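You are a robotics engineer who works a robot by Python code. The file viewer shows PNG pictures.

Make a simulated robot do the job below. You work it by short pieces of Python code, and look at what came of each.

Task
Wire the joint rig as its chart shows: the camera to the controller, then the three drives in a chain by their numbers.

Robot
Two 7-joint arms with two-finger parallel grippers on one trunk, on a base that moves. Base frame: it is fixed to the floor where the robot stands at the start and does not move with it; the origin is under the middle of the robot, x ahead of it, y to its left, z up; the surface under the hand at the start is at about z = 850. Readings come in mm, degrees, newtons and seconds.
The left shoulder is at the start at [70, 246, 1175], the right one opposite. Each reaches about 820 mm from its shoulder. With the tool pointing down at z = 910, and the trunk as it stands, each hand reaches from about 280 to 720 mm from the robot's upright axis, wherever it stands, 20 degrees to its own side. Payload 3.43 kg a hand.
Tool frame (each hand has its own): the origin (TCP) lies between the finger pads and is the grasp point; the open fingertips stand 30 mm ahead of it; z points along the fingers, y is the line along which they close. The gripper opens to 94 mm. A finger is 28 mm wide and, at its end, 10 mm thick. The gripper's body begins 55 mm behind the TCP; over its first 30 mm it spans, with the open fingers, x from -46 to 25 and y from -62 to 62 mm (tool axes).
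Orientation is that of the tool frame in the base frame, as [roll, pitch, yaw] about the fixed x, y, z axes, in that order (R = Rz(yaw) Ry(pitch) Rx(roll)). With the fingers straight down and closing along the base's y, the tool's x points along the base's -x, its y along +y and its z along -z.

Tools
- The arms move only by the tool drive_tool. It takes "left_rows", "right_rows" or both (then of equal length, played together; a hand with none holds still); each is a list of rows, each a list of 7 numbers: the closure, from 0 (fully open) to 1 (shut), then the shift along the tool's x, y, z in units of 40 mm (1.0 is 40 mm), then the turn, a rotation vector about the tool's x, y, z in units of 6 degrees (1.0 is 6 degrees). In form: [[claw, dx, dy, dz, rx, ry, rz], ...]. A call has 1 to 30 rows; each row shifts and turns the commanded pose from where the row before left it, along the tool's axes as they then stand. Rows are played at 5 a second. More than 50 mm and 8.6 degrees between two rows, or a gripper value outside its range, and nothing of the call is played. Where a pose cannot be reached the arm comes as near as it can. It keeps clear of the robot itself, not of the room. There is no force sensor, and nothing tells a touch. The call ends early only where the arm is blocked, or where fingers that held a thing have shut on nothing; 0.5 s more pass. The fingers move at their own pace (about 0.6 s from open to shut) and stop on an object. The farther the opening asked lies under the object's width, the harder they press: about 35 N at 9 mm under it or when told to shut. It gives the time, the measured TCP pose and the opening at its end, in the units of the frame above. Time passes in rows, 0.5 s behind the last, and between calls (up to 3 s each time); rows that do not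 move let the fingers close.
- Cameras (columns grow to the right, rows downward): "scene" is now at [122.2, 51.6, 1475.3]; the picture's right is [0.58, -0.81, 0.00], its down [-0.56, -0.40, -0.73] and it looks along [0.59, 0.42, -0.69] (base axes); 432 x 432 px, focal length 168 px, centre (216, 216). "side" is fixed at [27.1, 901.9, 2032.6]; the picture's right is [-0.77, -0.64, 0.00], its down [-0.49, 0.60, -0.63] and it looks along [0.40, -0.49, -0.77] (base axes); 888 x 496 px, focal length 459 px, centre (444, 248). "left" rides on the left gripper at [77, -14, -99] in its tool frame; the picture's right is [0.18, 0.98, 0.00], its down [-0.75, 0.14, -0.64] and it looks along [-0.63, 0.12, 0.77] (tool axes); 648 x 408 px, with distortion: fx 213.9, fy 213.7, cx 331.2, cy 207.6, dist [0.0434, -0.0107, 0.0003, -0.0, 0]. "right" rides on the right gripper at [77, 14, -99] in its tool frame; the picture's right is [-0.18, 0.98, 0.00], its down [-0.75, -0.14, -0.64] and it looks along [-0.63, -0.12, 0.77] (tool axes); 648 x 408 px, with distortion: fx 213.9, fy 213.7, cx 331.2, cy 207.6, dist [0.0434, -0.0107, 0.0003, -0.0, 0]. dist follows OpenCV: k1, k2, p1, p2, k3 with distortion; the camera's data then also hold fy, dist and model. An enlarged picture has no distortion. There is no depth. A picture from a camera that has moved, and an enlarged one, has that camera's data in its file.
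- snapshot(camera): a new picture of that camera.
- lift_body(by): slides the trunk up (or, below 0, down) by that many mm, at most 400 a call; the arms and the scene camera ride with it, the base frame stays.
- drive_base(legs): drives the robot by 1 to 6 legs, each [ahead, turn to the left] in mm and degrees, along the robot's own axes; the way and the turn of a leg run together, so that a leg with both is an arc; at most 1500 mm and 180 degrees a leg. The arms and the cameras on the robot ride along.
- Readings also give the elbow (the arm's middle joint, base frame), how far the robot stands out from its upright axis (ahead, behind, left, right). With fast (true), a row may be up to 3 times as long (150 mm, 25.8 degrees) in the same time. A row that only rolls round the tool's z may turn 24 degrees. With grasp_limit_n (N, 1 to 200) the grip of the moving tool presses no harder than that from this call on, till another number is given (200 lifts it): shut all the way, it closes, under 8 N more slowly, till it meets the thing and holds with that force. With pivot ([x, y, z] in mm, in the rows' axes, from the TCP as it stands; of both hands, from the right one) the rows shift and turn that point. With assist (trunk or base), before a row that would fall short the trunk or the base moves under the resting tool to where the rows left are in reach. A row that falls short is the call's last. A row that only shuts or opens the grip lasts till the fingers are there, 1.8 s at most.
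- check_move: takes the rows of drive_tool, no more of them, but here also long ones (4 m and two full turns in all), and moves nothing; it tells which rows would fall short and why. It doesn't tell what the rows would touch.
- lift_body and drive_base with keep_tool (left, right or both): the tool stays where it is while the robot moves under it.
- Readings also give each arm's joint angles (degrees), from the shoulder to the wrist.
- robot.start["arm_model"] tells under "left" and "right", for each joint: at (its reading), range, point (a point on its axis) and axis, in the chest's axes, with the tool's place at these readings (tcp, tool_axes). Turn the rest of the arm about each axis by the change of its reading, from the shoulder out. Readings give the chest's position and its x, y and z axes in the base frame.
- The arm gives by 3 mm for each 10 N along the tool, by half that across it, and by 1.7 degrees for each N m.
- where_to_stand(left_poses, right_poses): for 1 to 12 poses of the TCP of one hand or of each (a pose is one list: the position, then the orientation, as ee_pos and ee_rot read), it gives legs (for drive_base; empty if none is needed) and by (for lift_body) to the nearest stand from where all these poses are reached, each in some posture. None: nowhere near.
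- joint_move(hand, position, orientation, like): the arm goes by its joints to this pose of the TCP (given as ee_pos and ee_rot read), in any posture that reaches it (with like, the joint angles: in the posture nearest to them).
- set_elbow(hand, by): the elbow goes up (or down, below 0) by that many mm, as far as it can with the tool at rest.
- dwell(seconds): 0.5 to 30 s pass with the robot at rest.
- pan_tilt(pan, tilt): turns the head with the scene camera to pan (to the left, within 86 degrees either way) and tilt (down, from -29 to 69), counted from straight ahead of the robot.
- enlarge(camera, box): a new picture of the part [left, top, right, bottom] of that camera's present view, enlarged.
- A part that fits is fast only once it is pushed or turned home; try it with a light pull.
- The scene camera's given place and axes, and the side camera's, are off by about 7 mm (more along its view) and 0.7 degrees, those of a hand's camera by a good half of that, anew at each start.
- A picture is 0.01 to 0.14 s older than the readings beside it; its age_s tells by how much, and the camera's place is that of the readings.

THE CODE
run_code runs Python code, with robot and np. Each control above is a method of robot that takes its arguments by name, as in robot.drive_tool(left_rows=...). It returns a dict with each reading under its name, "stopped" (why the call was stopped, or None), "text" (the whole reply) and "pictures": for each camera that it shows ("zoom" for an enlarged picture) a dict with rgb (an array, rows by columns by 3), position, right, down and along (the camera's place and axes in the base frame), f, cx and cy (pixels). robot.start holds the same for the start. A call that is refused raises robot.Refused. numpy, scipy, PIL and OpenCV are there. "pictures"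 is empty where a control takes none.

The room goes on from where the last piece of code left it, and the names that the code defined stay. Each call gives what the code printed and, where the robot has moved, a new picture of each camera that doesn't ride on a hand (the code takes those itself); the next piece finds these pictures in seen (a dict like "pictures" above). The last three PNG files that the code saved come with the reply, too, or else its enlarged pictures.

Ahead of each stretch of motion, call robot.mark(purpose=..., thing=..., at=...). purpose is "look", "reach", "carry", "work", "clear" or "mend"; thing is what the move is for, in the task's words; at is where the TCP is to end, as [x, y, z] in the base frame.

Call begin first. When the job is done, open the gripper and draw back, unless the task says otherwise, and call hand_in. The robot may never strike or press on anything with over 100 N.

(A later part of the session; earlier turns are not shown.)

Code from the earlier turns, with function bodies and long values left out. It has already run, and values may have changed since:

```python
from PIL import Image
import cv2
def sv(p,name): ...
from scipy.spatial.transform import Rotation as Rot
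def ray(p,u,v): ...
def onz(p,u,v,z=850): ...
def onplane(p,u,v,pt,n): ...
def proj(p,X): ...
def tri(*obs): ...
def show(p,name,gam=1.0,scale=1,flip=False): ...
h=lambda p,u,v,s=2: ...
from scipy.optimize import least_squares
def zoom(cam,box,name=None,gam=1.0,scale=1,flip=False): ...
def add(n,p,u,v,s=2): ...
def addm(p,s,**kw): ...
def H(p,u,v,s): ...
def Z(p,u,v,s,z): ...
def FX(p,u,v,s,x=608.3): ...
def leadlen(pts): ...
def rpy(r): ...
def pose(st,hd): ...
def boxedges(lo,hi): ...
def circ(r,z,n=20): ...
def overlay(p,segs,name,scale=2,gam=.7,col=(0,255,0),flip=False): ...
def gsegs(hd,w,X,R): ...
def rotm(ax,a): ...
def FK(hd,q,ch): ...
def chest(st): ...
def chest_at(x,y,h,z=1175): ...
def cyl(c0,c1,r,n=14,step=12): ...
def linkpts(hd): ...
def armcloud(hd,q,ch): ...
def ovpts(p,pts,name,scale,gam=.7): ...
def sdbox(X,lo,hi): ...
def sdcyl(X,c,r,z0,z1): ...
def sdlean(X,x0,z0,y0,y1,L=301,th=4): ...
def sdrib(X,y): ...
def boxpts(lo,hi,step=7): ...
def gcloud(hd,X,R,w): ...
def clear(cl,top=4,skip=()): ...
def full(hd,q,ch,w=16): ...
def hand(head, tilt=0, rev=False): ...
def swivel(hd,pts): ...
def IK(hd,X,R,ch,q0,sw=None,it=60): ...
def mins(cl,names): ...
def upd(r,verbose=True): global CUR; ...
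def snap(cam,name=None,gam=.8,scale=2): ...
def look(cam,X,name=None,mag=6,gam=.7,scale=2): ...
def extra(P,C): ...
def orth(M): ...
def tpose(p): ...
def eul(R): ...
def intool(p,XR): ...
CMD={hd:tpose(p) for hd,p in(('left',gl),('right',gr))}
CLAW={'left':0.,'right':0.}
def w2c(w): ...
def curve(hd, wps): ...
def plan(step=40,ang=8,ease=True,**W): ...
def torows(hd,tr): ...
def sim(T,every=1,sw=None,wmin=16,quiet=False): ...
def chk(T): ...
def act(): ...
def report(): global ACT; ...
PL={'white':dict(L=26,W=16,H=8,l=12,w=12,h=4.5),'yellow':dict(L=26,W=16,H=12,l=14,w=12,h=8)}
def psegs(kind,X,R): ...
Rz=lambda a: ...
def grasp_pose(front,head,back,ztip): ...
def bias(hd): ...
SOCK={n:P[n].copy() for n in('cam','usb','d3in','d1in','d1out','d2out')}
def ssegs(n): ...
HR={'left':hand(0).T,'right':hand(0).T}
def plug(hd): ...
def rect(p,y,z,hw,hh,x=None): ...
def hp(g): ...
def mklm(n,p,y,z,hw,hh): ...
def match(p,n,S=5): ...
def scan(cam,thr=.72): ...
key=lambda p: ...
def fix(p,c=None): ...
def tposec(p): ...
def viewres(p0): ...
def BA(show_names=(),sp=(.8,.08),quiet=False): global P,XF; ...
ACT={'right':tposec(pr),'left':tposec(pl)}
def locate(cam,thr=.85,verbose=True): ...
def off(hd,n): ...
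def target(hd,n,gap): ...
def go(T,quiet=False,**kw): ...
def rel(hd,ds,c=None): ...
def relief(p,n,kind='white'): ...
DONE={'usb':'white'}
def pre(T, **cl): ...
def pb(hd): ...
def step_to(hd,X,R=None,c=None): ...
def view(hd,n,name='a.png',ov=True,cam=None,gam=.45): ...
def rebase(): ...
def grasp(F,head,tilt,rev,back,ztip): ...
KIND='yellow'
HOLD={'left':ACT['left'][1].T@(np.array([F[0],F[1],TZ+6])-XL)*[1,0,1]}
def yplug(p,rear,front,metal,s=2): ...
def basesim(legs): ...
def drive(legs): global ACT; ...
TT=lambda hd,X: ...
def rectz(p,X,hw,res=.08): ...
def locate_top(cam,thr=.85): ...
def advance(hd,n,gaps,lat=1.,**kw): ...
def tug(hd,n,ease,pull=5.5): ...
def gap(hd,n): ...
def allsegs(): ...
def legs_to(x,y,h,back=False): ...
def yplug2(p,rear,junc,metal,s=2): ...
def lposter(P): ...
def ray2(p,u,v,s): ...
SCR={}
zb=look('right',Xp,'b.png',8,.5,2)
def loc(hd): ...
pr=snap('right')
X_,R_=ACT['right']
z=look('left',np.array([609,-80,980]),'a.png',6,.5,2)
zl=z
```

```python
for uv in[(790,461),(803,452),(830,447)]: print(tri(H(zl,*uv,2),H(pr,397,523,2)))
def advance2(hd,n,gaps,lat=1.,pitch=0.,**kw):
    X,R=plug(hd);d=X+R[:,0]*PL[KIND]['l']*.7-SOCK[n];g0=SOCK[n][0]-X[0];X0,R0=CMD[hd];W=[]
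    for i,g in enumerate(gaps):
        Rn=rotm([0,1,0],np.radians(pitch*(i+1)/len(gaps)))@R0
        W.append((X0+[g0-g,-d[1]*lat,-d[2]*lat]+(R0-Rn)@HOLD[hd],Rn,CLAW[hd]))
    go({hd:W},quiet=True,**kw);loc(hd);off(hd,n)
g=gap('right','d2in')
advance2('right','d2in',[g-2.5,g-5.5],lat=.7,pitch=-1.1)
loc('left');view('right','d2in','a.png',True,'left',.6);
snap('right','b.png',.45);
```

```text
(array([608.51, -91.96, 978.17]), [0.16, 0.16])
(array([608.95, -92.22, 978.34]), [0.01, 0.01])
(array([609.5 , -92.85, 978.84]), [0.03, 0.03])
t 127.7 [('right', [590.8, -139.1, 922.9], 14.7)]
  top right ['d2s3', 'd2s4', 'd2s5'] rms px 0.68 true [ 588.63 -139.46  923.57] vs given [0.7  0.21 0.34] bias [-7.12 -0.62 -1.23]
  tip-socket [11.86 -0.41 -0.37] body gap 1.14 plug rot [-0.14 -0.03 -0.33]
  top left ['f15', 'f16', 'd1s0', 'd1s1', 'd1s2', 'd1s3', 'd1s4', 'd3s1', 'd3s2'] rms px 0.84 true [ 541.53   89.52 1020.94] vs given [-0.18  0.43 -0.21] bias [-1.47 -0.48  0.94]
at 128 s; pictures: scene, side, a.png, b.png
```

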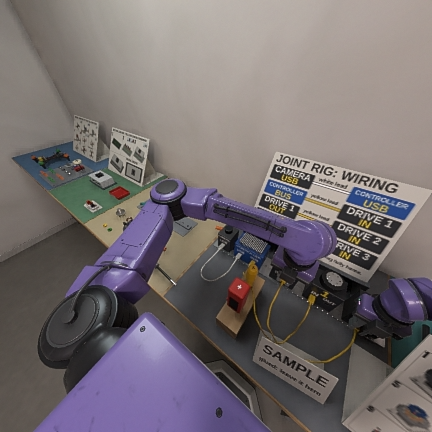

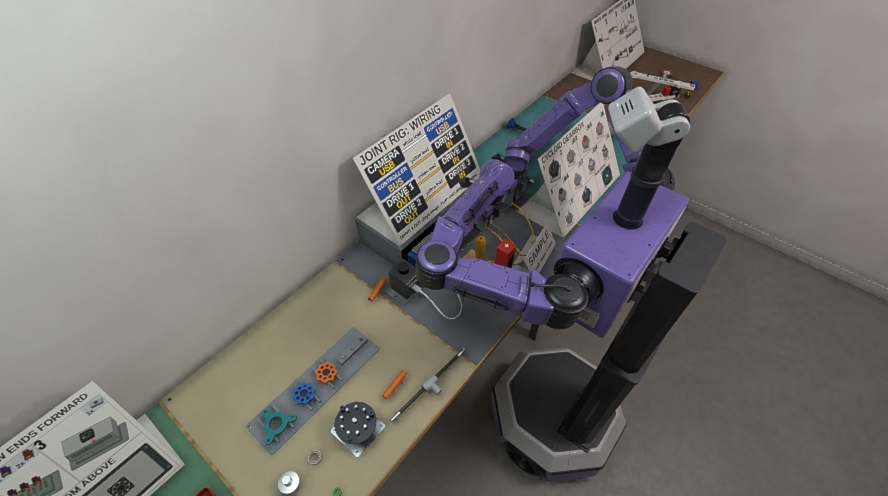

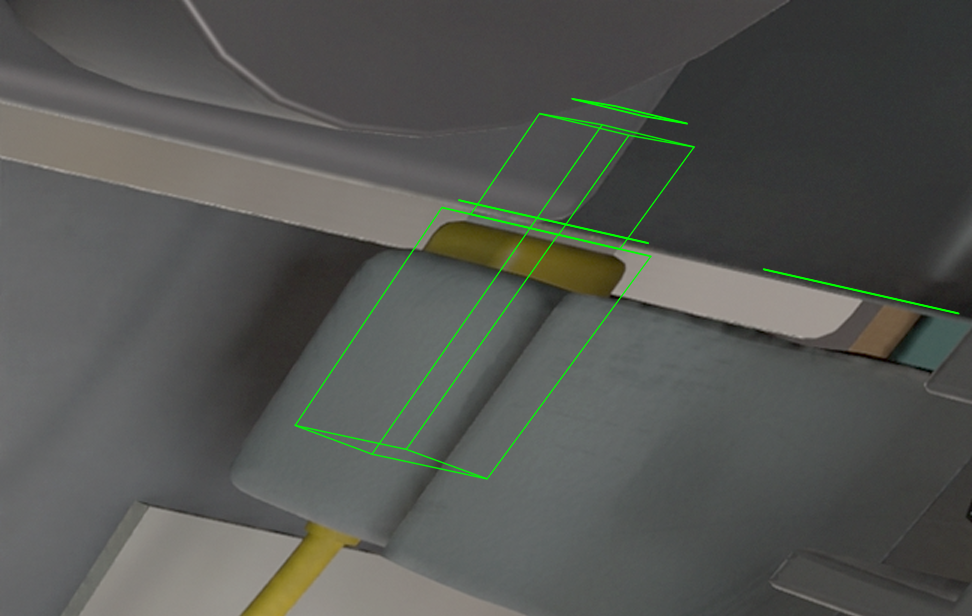

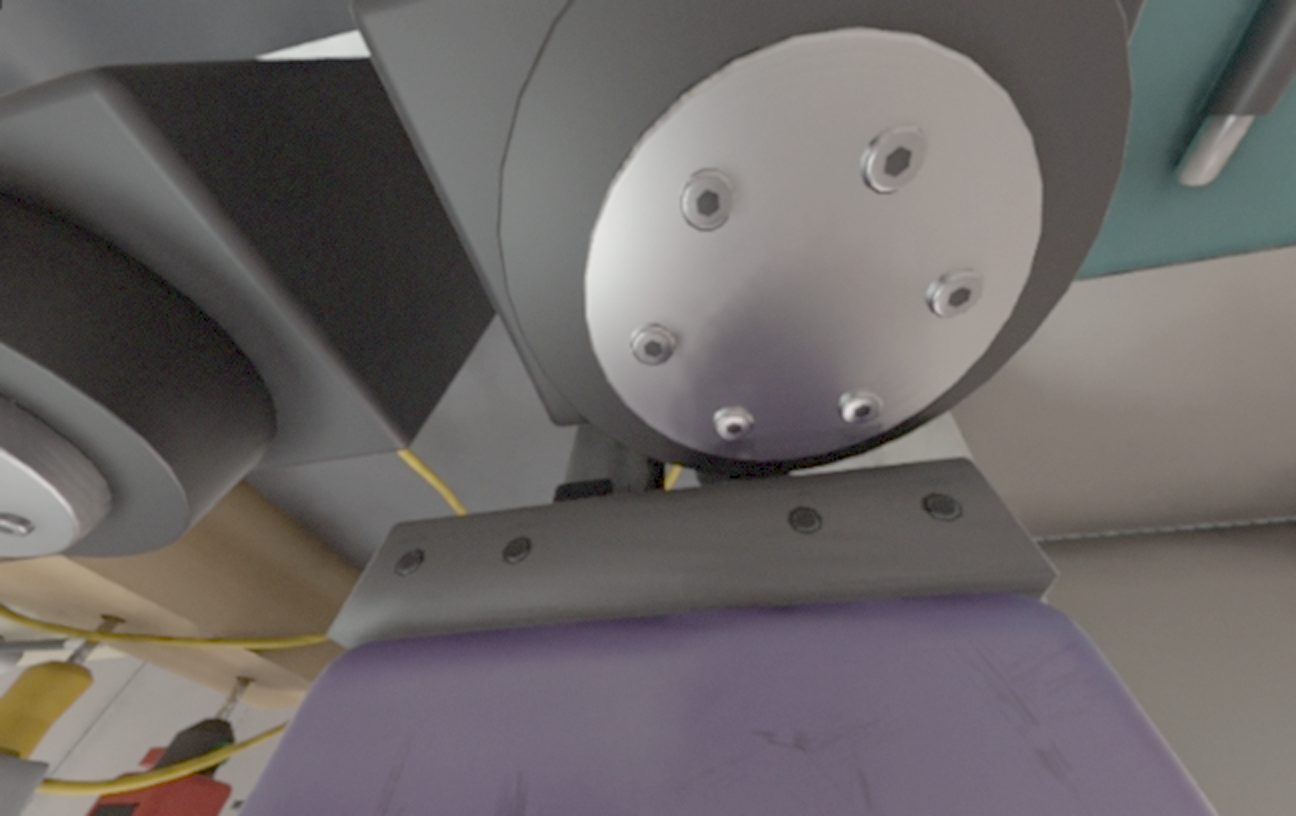

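```python
def seat(cam,ns,name='a.png',gam=.55,mag=14):
    ims=[]
    for n in ns:
        z=look(cam,SOCK[n]-[4,0,0],None,mag);ims.append(cv2.resize((255*(z['rgb']/255.)**gam).astype(np.uint8),None,fx=1,fy=1))
    return ims
s0=seat('left',['d1in','d2in'])
g=gap('right','d2in')
advance2('right','d2in',[g-1.3,g-2.4],lat=.7,pitch=-.7)
loc('left');s1=seat('left',['bus','d2in'])
Image.fromarray(np.vstack([np.hstack(s0),np.hstack(s1)])).save('a.png')
zoom('right',[330,205,438,273],'b.png',.35,1.5);
```

```text
t 128.8 [('right', [590.6, -139.2, 922.6], 14.7)]
  top right ['d2s3', 'd2s4', 'd2s5'] rms px 0.66 true [ 589.04 -139.55  923.22] vs given [-0.76 -0.89 -0.59] bias [-8.76 -0.97 -1.6 ]
  tip-socket [12.58 -0.34 -0.38] body gap 0.42 plug rot [-0.18 -0.64 -0.02]
  top left ['f15', 'f16', 'd1s0', 'd1s1', 'd1s2', 'd1s3', 'd1s4', 'd3s1', 'd3s2'] rms px 0.68 true [ 541.17   89.34 1021.05] vs given [-0.38 -0.89  0.82] bias [-1.83 -0.66  1.05]
at 129 s; pictures: scene, side, a.png, b.png
```

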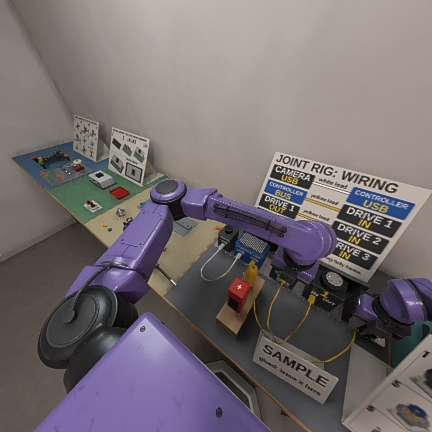

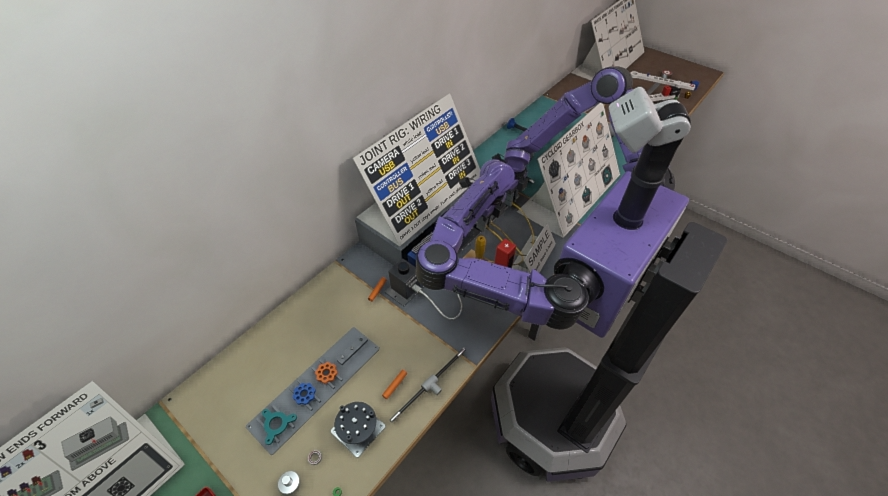

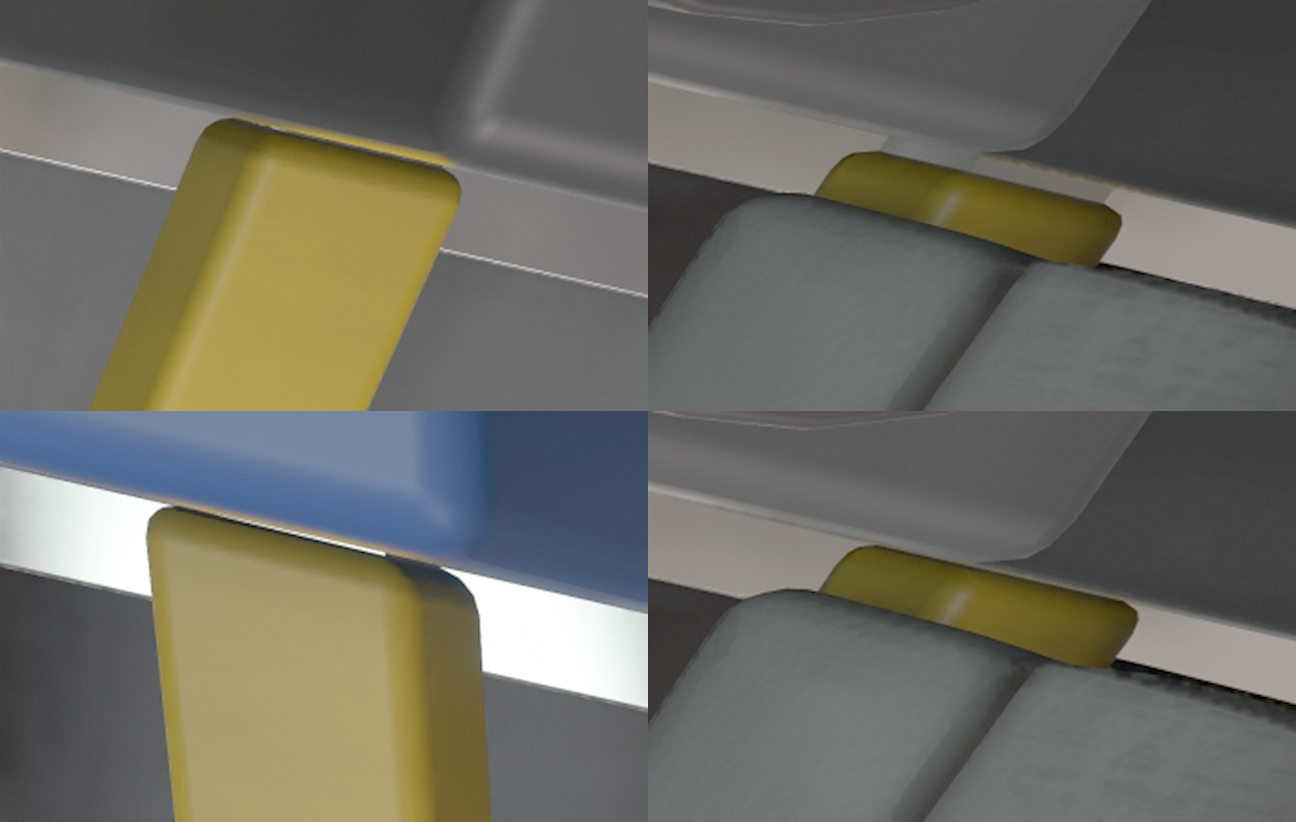

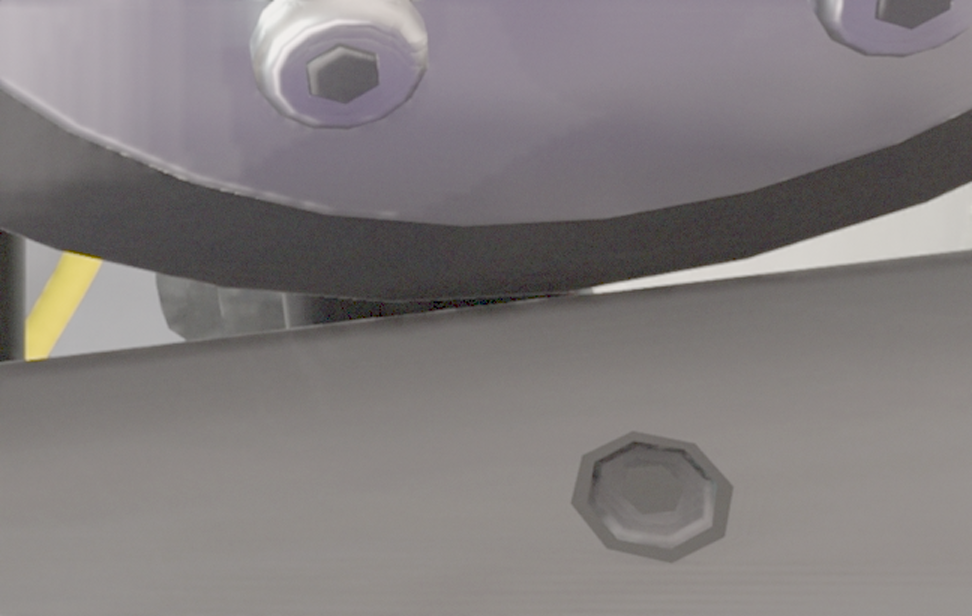

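```python
def seatrect(cam,n,hw=12,gam=.55):
    # the picture laid flat on the level plane through the plug's axis: x across, y down
    X=SOCK[n]+[-2,0,0];z=look(cam,X,None,8)
    g=np.arange(-hw,hw,.05);gx=np.arange(-6,6,.025);Xg,Yg=np.meshgrid(gx,g);W=np.stack([Xg.ravel(),Yg.ravel(),0*Xg.ravel()],1)+X
    uv=(proj(fix(z),W)-.5).astype(np.float32)
    im=cv2.remap(z['rgb'],uv[:,0].reshape(Xg.shape),uv[:,1].reshape(Xg.shape),cv2.INTER_CUBIC);im=(255*(im/255.)**gam).astype(np.uint8)
    for k in range(13): im[:12,min(k*40,479)]=(0,255,0)
    cv2.putText(im,n,(5,40),0,.8,(255,0,0),2);return im
Image.fromarray(np.hstack([seatrect('left',n) for n in('bus','d1in','d2in')])).save('a.png')
```

```text
at 129 s; pictures: a.png
```

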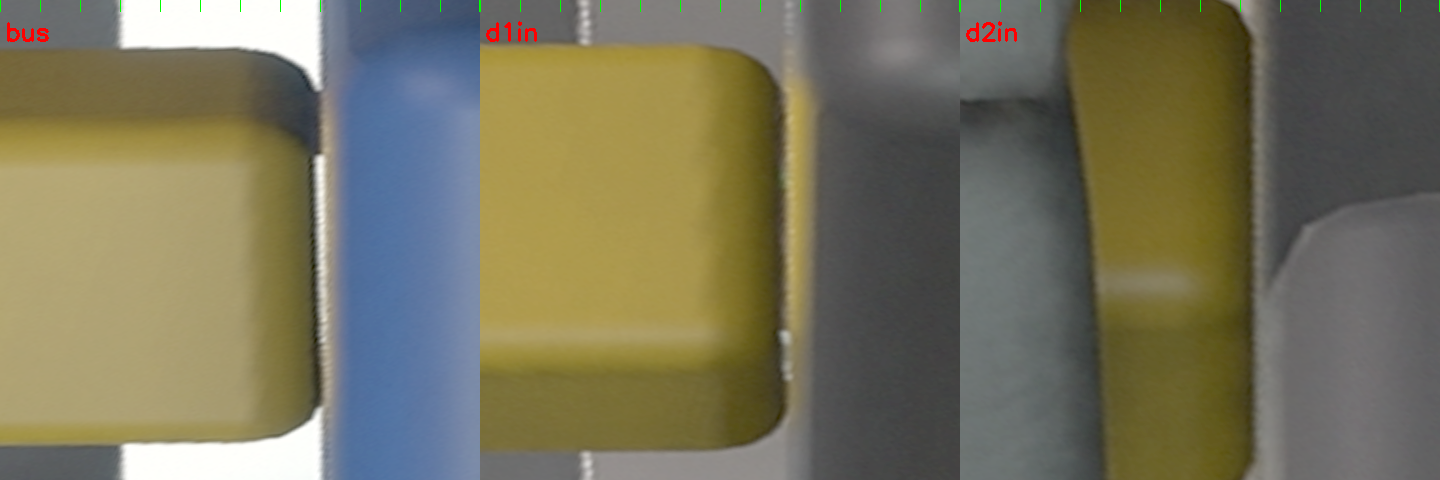

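```python
def tug2(hd,n,pull=5):
    x0=ACT[hd][0].copy();X0,R0=CMD[hd];Xt,Rt=target(hd,n,gap(hd,n));Xe=np.array([Xt[0]-.7,X0[1],Xt[2]+.4])
    Rm=R0@Rot.from_rotvec(.55*Rot.from_matrix(R0.T@Rt).as_rotvec()).as_matrix()
    go({hd:[(X0+.55*(Xe-X0),Rm,CLAW[hd]),(Xe,Rt,CLAW[hd])]},quiet=True)
    go({hd:rel(hd,[[-pull*k/4,0,0] for k in(.6,1.8,3,4)])},quiet=True,grasp_limit_n=2)
    loc(hd);print('hand moved',ACT[hd][0]-x0);DONE[n]=KIND;return HOLD.pop(hd)
robot.mark(purpose='work',thing='second yellow lead, light pull at DRIVE 2 IN',at=[584,-139,924])
hlast=tug2('right','d2in',5)
loc('left');Image.fromarray(np.hstack([seatrect('left',n) for n in('bus','d1in','d2in')])).save('a.png')
view('right','d2in','b.png',False,'left',.6);
```

```text
t 129.6 [('right', [590.9, -139.2, 922.9], 14.7)]
t 130.8 [('right', [586.7, -138.7, 924.2], 16.2)]
  top right ['d2s3', 'd2s4', 'd2s5'] rms px 0.48 true [ 585.73 -139.33  924.07] vs given [0.27 0.01 0.06] bias [ 2.07 -0.75 -0.28]
hand moved [-3.31  0.22  0.85]
  top left ['f15', 'f16', 'd1s0', 'd1s1', 'd1s2', 'd1s3', 'd1s4', 'd1s5', 'd3s1', 'd3s2'] rms px 0.74 true [ 543.61   89.26 1020.02] vs given [ 0.76 -1.5   0.44] bias [ 0.61 -0.74  0.02]
at 131 s; pictures: scene, side, a.png, b.png
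```

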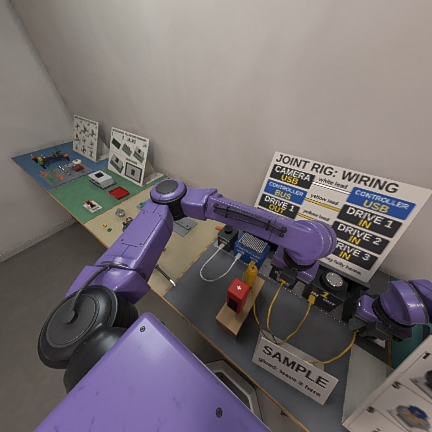

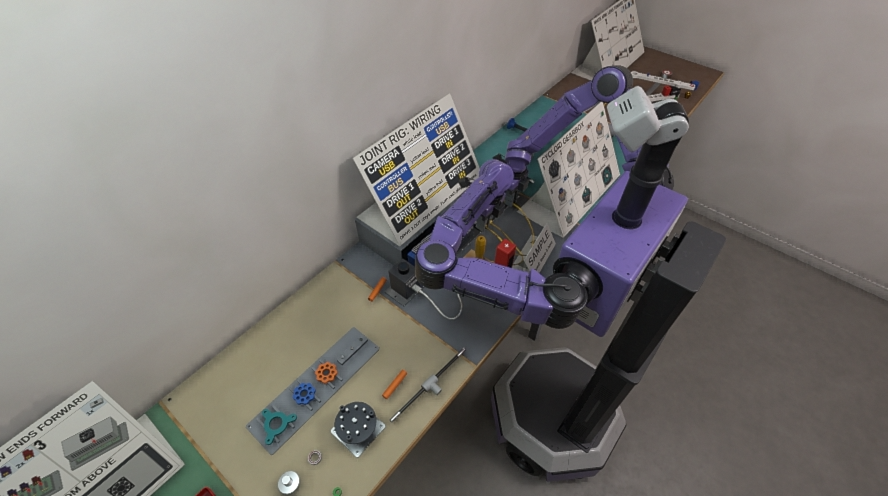

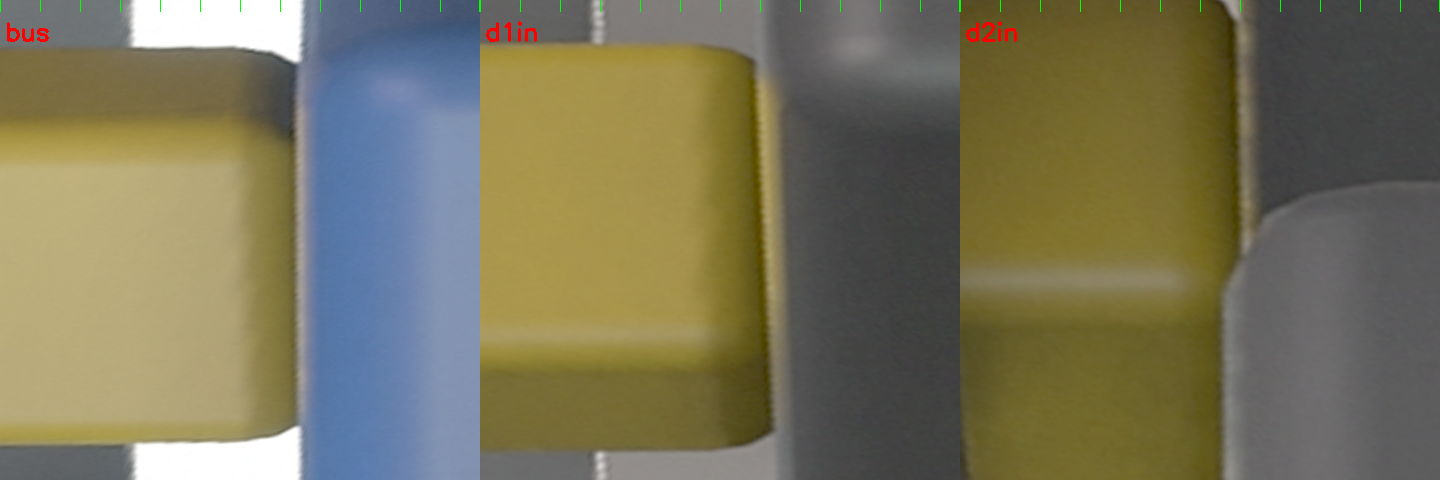

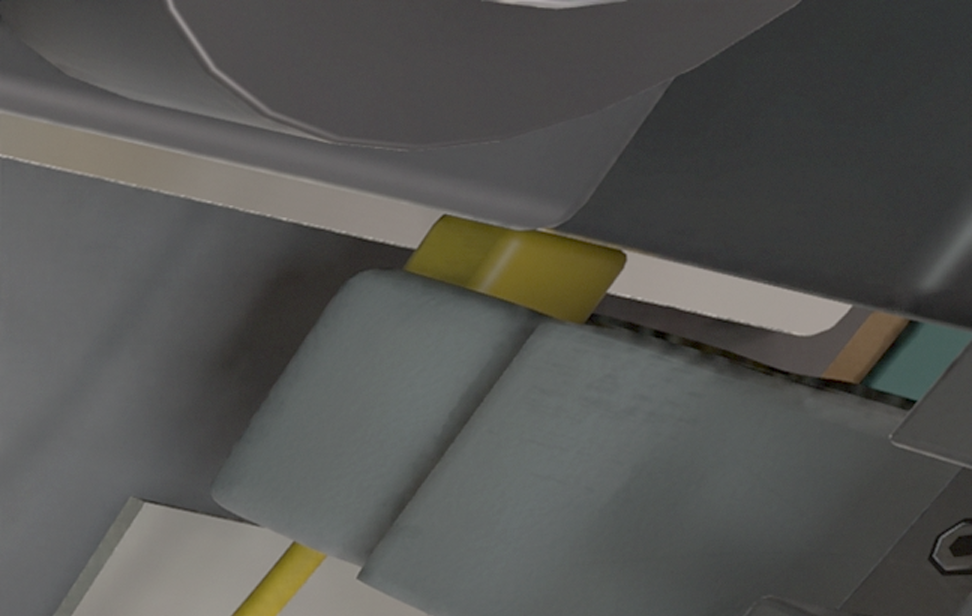

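```python
zl=look('left',plug('left')[0]+[5,0,0],'a.png',8,.6,2)
X0=CMD['right'][0];Xt,Rt=target('left','d1out',18);print(Xt)
def mk():
    return pre(plan(40,8,right=[(X0+[1,4,55],hand(0,0,True),None),([600,-135,1065],hand(-8,0,True),None),([614,-205,1165],hand(-42,0,True),None),([595,-330,1195],hand(-88,0,True),None)],
 left=[(None,None,None),([546,80,1018],None,None),([558,-15,985],Rt,None),(Xt+[-3,0,14],Rt,None)]),right=w2c(30))
T=mk();sim(T);chk(T)
```

```text
[570.42 -56.19 922.38]
 0 | l [ 543   90 1020] e0 j7 -61 sw 88 [(29.3, 'body', 'ysd'), (43.1, 'fing', 'ysd')] | r [ 584 -139  924] e0 j7 26 sw 23 [(3.2, 'body', 'd2'), (10.6, 'fing', 'd2')] | arms 142
 1 | l [ 543   90 1020] e0 j7 -61 sw 88 [(29.3, 'body', 'ysd'), (43.1, 'fing', 'ysd')] | r [ 584 -136  947] e0 j7 25 sw 23 [(10.4, 'fing', 'd2'), (21.5, 5, 'poster')] | arms 133
 2 | l [ 543   90 1020] e0 j7 -61 sw 88 [(29.4, 'body', 'ysd'), (43.2, 'fing', 'ysd')] | r [ 585 -135  986] e0 j7 21 sw 24 [(9.2, 'fing', 'd2'), (22.3, 'body', 'poster')] | arms 128
 3 | l [ 544   87 1019] e0 j7 -60 sw 88 [(30.7, 'body', 'ysd'), (46.5, 'fing', 'ysd')] | r [ 592 -135 1024] e0 j7 19 sw 25 [(17.3, 'body', 'poster'), (17.9, 'fing', 'd2')] | arms 124
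 4 | l [ 546   81 1018] e0 j7 -60 sw 88 [(33.9, 'body', 'ysd'), (49.6, 'fing', 'd3')] | r [ 600 -135 1062] e0 j7 19 sw 24 [(29.4, 'body', 'poster'), (49.7, 'fing', 'd2')] | arms 119
 5 | l [ 549   60 1013] e0 j7 -60 sw 88 [(46.6, 'fing', 'd3'), (47.8, 'body', 'ysd')] | r [ 605 -145 1097] e0 j7 20 sw 23 [(56.5, 'fing', 'poster'), (58.6, 'body', 'poster')] | arms 115
 6 | l [ 552   35 1005] e0 j7 -60 sw 88 [(43.8, 'fing', 'd3'), (44.3, 'fing', 'd1')] | r [ 609 -161 1123] e0 j7 22 sw 22 [(57.8, 'fing', 'poster'), (78.5, 'body', 'poster')] | arms 122
 7 | l [554  11 997] e0 j7 -60 sw 88 [(38.2, 'fing', 'd1'), (41.3, 'fing', 'd3')] | r [ 612 -178 1144] e0 j7 25 sw 21 [(60.0, 'fing', 'poster'), (95.9, 'body', 'poster')] | arms 116
 8 | l [557  -8 989] e0 j7 -60 sw 89 [(34.1, 'fing', 'd1'), (48.8, 'fing', 'd3')] | r [ 614 -196 1159] e0 j7 28 sw 20 [(62.7, 'fing', 'poster'), (109.4, 'body', 'poster')] | arms 118
 9 | l [559 -20 981] e0 j7 -60 sw 89 [(31.8, 'fing', 'd1'), (57.1, 'fing', 'd3')] | r [ 614 -214 1169] e0 j7 32 sw 19 [(65.3, 'fing', 'poster'), (116.7, 'fing', 'rib')] | arms 127
10 | l [561 -30 973] e0 j7 -61 sw 89 [(29.9, 'fing', 'd1'), (62.3, 'body', 'd1')] | r [ 612 -233 1177] e0 j7 36 sw 19 [(67.4, 'fing', 'poster'), (117.1, 'fing', 'rib')] | arms 141
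11 | l [563 -39 965] e0 j7 -62 sw 90 [(28.2, 'fing', 'd1'), (54.5, 'body', 'd1')] | r [ 610 -254 1184] e0 j7 39 sw 18 [(69.1, 'fing', 'poster'), (116.5, 'fing', 'rib')] | arms 158
12 | l [564 -46 957] e0 j7 -62 sw 90 [(26.6, 'fing', 'd1'), (47.0, 'body', 'd1')] | r [ 606 -275 1189] e0 j7 43 sw 17 [(70.2, 'fing', 'poster'), (115.1, 'fing', 'rib')] | arms 177
13 | l [566 -51 949] e0 j7 -63 sw 91 [(25.2, 'fing', 'd1'), (39.8, 'body', 'd1')] | r [ 602 -297 1193] e0 j7 47 sw 17 [(70.3, 'fing', 'poster'), (112.9, 'fing', 'rib')] | arms 197
14 | l [567 -55 940] e0 j7 -64 sw 91 [(23.9, 'fing', 'd1'), (33.2, 'body', 'd1')] | r [ 597 -320 1195] e3 j7 50 sw 14 [(67.6, 'fing', 'poster'), (109.4, 'fing', 'rib')] | arms 213
15 | l [567 -56 936] e0 j7 -64 sw 91 [(23.3, 'fing', 'd1'), (30.6, 'body', 'd1')] | r [ 595 -330 1195] e2 j7 51 sw 13 [(67.4, 'fing', 'poster'), (108.2, 'fing', 'rib')] | arms 221
every row is in reach
at 131 s; pictures: scene, side, a.png
```

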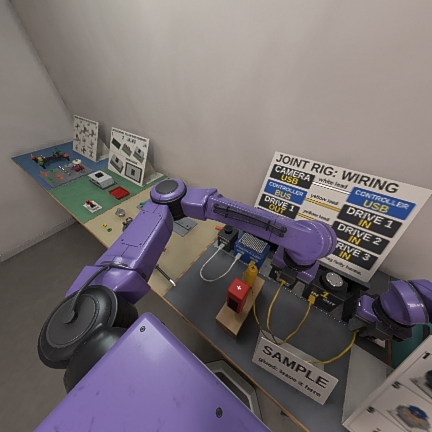

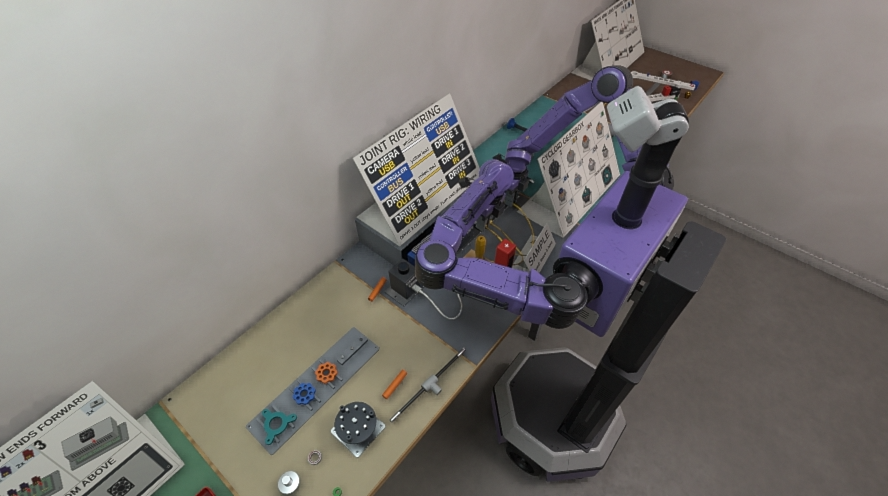

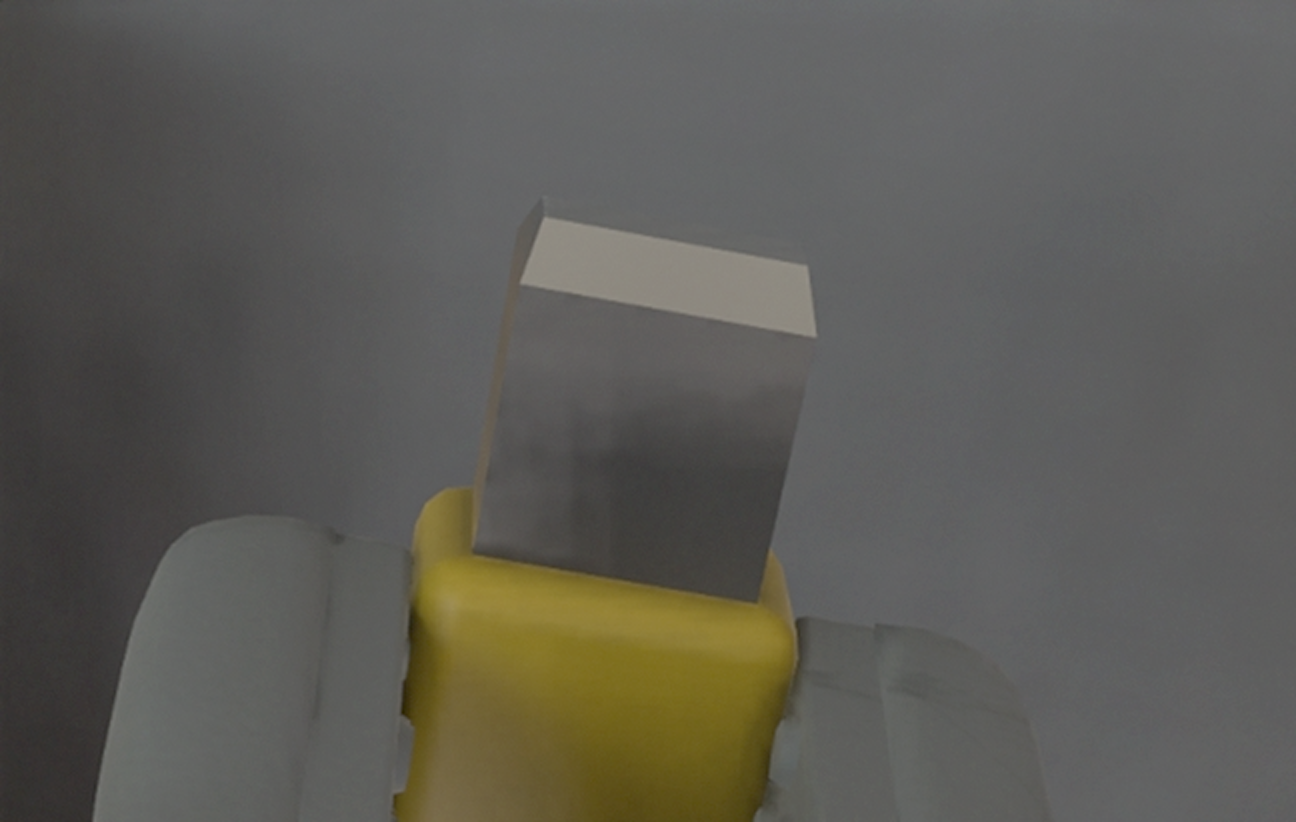

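```python
def fithold(hd,z,front,junc,s=2,h0=None):
    X,R=tposec(z);Pm=np.array([[11.02,5.86,4],[11.02,-5.86,4],[0,5.86,4],[0,-5.86,4]]);uv=np.array([H(z,u,v,s)[1:] for u,v in front+junc])
    def f(c):
        Rp=HR[hd]@Rot.from_rotvec(np.radians(c[3:])).as_matrix()
        return np.r_[(proj(fix(z),X+(c[:3]+Pm@Rp.T)@R.T)-uv).ravel()/.4,c[3:]/1.]
    o=least_squares(f,np.r_[HOLD[hd] if h0 is None else h0,0,0,0]);print('hold',o.x,'sd',np.sqrt(np.diag(np.linalg.inv(o.jac.T@o.jac))),'res',o.fun[:8]*.4);return o.x[:3]
fithold('right',zb,[(461,347),(767,289)],[(518,611),(811,561)],h0=hlast)
hf=fithold('left',zl,[(521,284),(816,337)],[(474,553),(758,601)])
HOLD['left']=(hf+np.array([16.09,0,29.4]))/2
Xt,Rt=target('left','d1out',17.5)
T=pre(plan(40,8,right=[(X0+[0,4,55],hand(0,0,True),None),([599,-135,1065],hand(-8,0,True),None),([614,-200,1158],hand(-42,0,True),None),([598,-322,1182],hand(-88,0,True),None)],
 left=[(None,None,None),([546,80,1018],None,None),([558,-22,985],Rt,None),(Xt,Rt,None)]),right=w2c(30))
for k in T: T[k].append(T[k][-1])
sim(T,3)
print([np.round(x).astype(int).tolist() for x,_,_ in T['left'][8:]])
```

```text
hold [18.64 -0.1  29.53  1.22 -0.49 -0.46] sd [0.16 0.05 0.29 0.45 0.45 0.15] res [-0.39 -0.49  0.11  0.38  0.53  0.28 -0.23 -0.17]
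hold [15.78 -0.04 30.2   0.05 -0.66  0.21] sd [0.17 0.06 0.29 0.55 0.55 0.15] res [-0.07 -0.08  0.06 -0.08  0.23  0.06 -0.22  0.1 ]
 0 | l [ 543   90 1020] e0 j7 -61 sw 88 [(29.3, 'body', 'ysd'), (43.1, 'fing', 'ysd')] | r [ 584 -139  924] e0 j7 26 sw 23 [(3.2, 'body', 'd2'), (10.6, 'fing', 'd2')] | arms 142
 3 | l [ 544   87 1019] e0 j7 -60 sw 88 [(30.6, 'body', 'ysd'), (46.5, 'fing', 'ysd')] | r [ 590 -135 1024] e0 j7 19 sw 25 [(16.0, 'body', 'poster'), (18.4, 'fing', 'd2')] | arms 124
 6 | l [ 551   30 1006] e0 j7 -59 sw 88 [(44.2, 'fing', 'd3'), (44.3, 'fing', 'd1')] | r [ 609 -159 1120] e0 j7 23 sw 22 [(57.1, 'fing', 'poster'), (75.9, 'body', 'poster')] | arms 116
 9 | l [559 -27 981] e0 j7 -60 sw 89 [(31.5, 'fing', 'd1'), (62.5, 'fing', 'd3')] | r [ 614 -209 1162] e0 j7 33 sw 19 [(62.3, 'fing', 'poster'), (110.6, 'body', 'poster')] | arms 115
12 | l [566 -50 950] e0 j7 -63 sw 91 [(24.6, 'fing', 'd1'), (40.4, 'body', 'd1')] | r [ 608 -268 1178] e0 j7 45 sw 17 [(63.8, 'fing', 'poster'), (112.9, 'fing', 'rib')] | arms 166
15 | l [571 -56 922] e0 j7 -65 sw 92 [(19.4, 'fing', 'd1'), (22.0, 'body', 'd1')] | r [ 598 -322 1182] e0 j7 55 sw 15 [(61.1, 'fing', 'poster'), (107.6, 'fing', 'rib')] | arms 213
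16 | l [571 -56 922] e0 j7 -65 sw 92 [(19.4, 'fing', 'd1'), (22.0, 'body', 'd1')] | r [ 598 -322 1182] e0 j7 55 sw 15 [(61.1, 'fing', 'poster'), (107.6, 'fing', 'rib')] | arms 213
[[557, -15, 989], [559, -27, 981], [562, -36, 971], [564, -44, 961], [566, -50, 950], [568, -54, 939], [570, -56, 927], [571, -56, 922], [571, -56, 922]]
at 131 s; pictures: none, as the robot has not moved
```

```python
HOLD['left']=np.array([15.85,0,30.05])
robot.mark(purpose='clear',thing='second yellow lead, plug in DRIVE 2 IN',at=[598,-322,1182])
TA={k:v[:5] for k,v in T.items()}
robot.mark(purpose='carry',thing='second yellow lead, plug to DRIVE 1 OUT (right hand lets go at DRIVE 2 IN)',at=[float(v) for v in Xt])
r=go(T,grasp_limit_n=200)
loc('left');loc('right');locate('scene');off('left','d1out')
view('left','d1out','a.png',True,'right',.55)
look('scene',np.array([520,-20,900]),'b.png',2.2,.7,2)
snap('right','c.png',.6);
```

```text
stopped: None t 134.6 base [119.1, 59.5, 0.8] chest [120.7, 58.4, 1174.6]
  left [569.8, -56.9, 923.2] [-179.9, -7.2, 0.0] w 14.8 q [84.6, -2.0, 85.1, 80.8, -70.5, -100.9, -65.4] sw 90
  right [599.7, -322.1, 1182.7] [-179.9, 0.2, -87.7] w 29.7 q [169.7, 19.0, -7.0, 93.8, 136.6, 87.8, 57.0] sw 19
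  act left [570.58 -55.96 922.99] err [-0.83  0.25  0.75] rot err [ 0.21 -0.07  0.23] [(20.1, 'fing', 'd1'), (23.0, 'body', 'd1')]
  act right [ 598.05 -321.46 1182.41] err [0.05 0.54 0.41] rot err [ 0.21 -0.15  0.15] [(62.6, 'fing', 'poster'), (109.7, 'fing', 'rib')]
  top left ['d1s1', 'd1s3'] rms px 0.27 true [569.03 -57.43 922.55] vs given [-1.55 -1.47 -0.44] bias [-2.38 -1.22  0.31]
  top right ['d1s3', 'd2s0', 'd2s1', 'd2s2', 'd2s3'] rms px 0.20 true [ 598.48 -321.72 1182.07] vs given [ 0.43 -0.26 -0.34] bias [0.48 0.28 0.07]
  loc scene ['d2out', 'Ld3in', 'Ld3out', 'Ld1in', 'Ld2out', 'N3', 'N2'] rms px 0.09 sd [0.5  0.55 0.53]
  tip-socket [-6.9  -0.99  0.09] body gap 19.90 plug rot [ 0.2  -0.07  0.25]
at 135 s; pictures: scene, side, a.png, b.png, c.png
```

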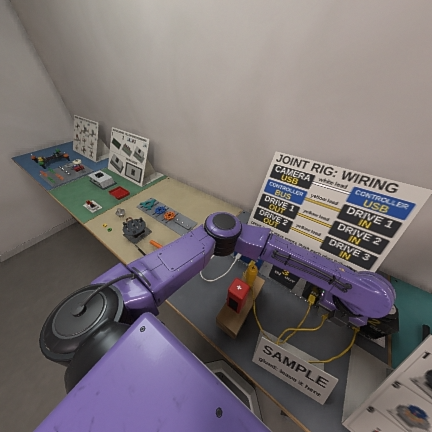

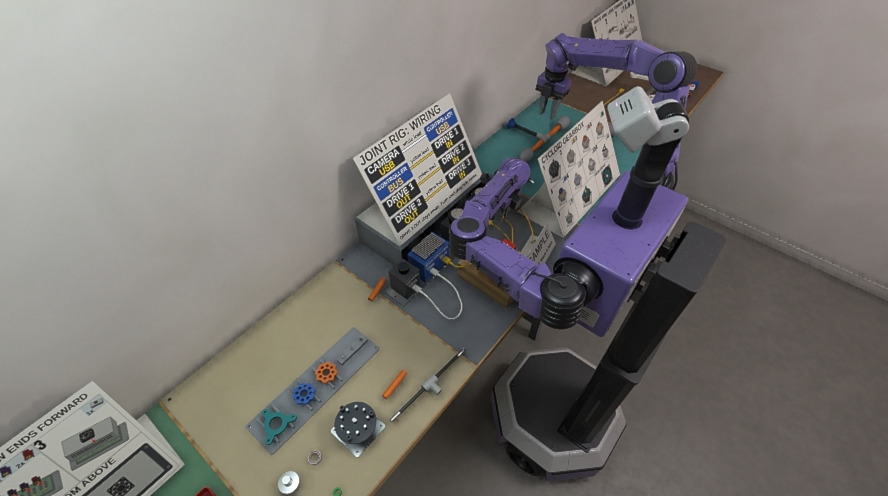

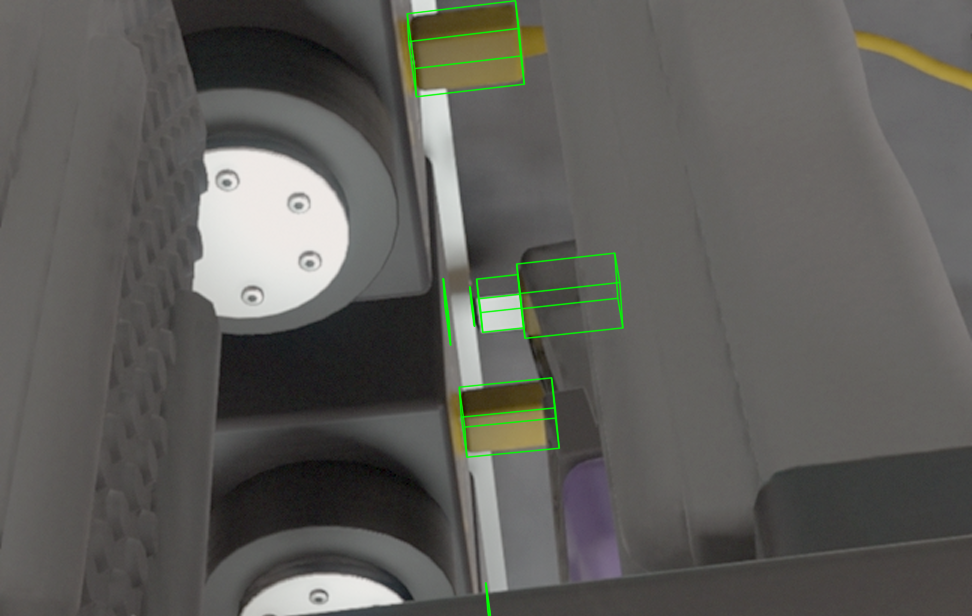

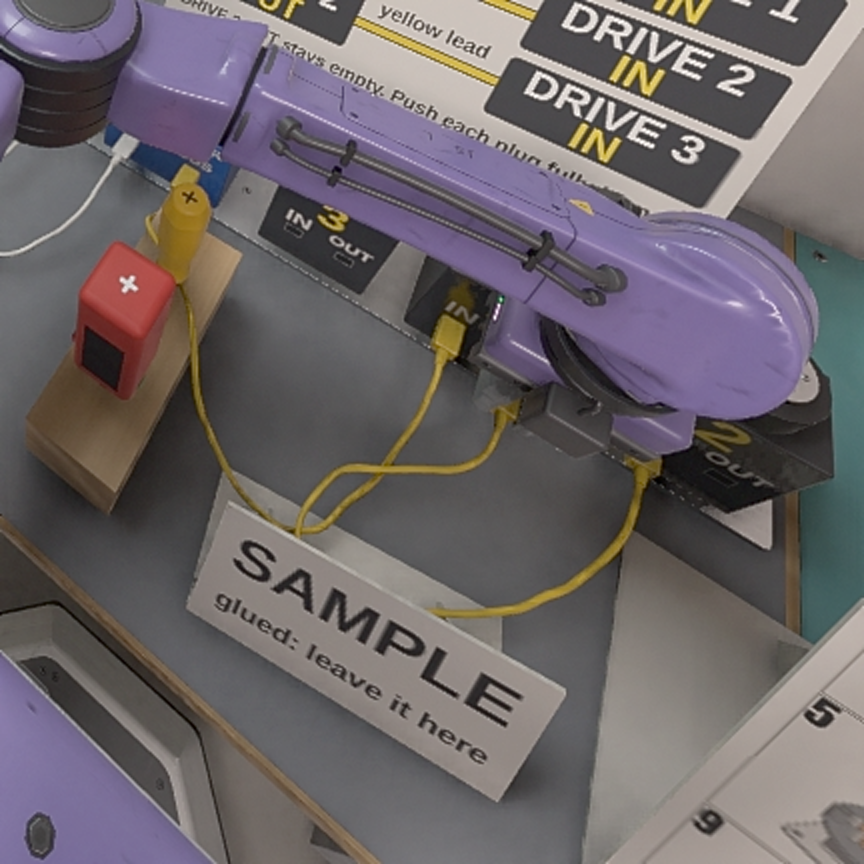

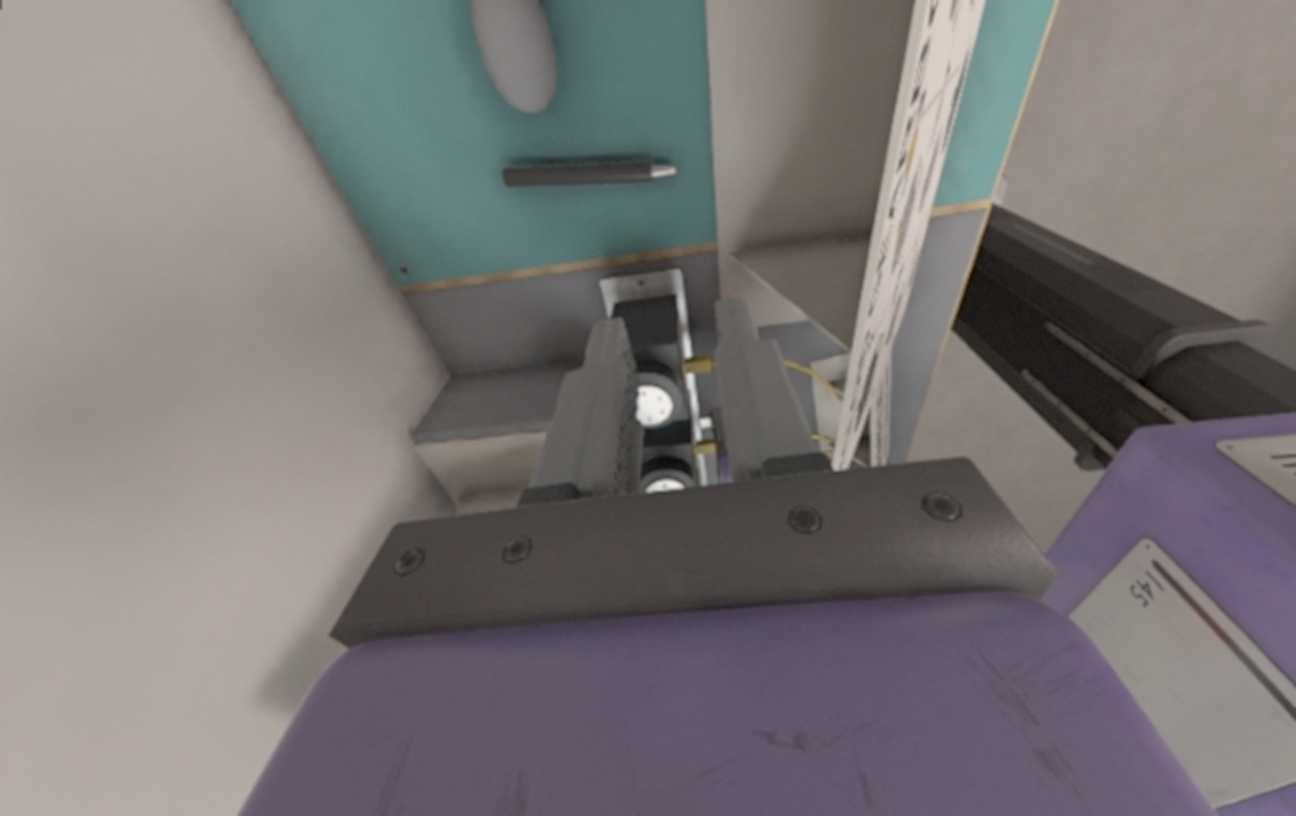

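```python
p=snap('left');segs=[]
for n,X in SCR.items(): segs+=[(X-[1,0,0],X+[1,0,0]),(X-[0,1,0],X+[0,1,0])]
overlay(p,segs,'b.png',2,.7)
robot.mark(purpose='work',thing='second yellow lead, push into DRIVE 1 OUT',at=[float(v) for v in target('left','d1out',0)[0]])
advance('left','d1out',[16,13,9],lat=.75)
loc('right');z=look('right',SOCK['d1out']-[8,0,0],None,14);overlay(z,allsegs(),'a.png',1.5,.55)
```

```text
t 135.6 [('left', [579.5, -56.9, 921.9], 14.8)]
  top left ['d1s0', 'd1s3'] rms px 0.01 true [577.91 -56.87 922.33] vs given [-2.17 -0.8   0.01] bias [-4.39 -1.42  0.16]
  tip-socket [ 1.87 -0.41 -0.25] body gap 11.13 plug rot [0.27 0.15 0.25]
  top right ['d2s0', 'd2s1', 'd2s2', 'd2s3'] rms px 0.08 true [ 599.04 -320.89 1181.75] vs given [ 0.66 -1.81 -1.37] bias [ 1.04  1.11 -0.25]
at 136 s; pictures: scene, side, b.png, a.png
```

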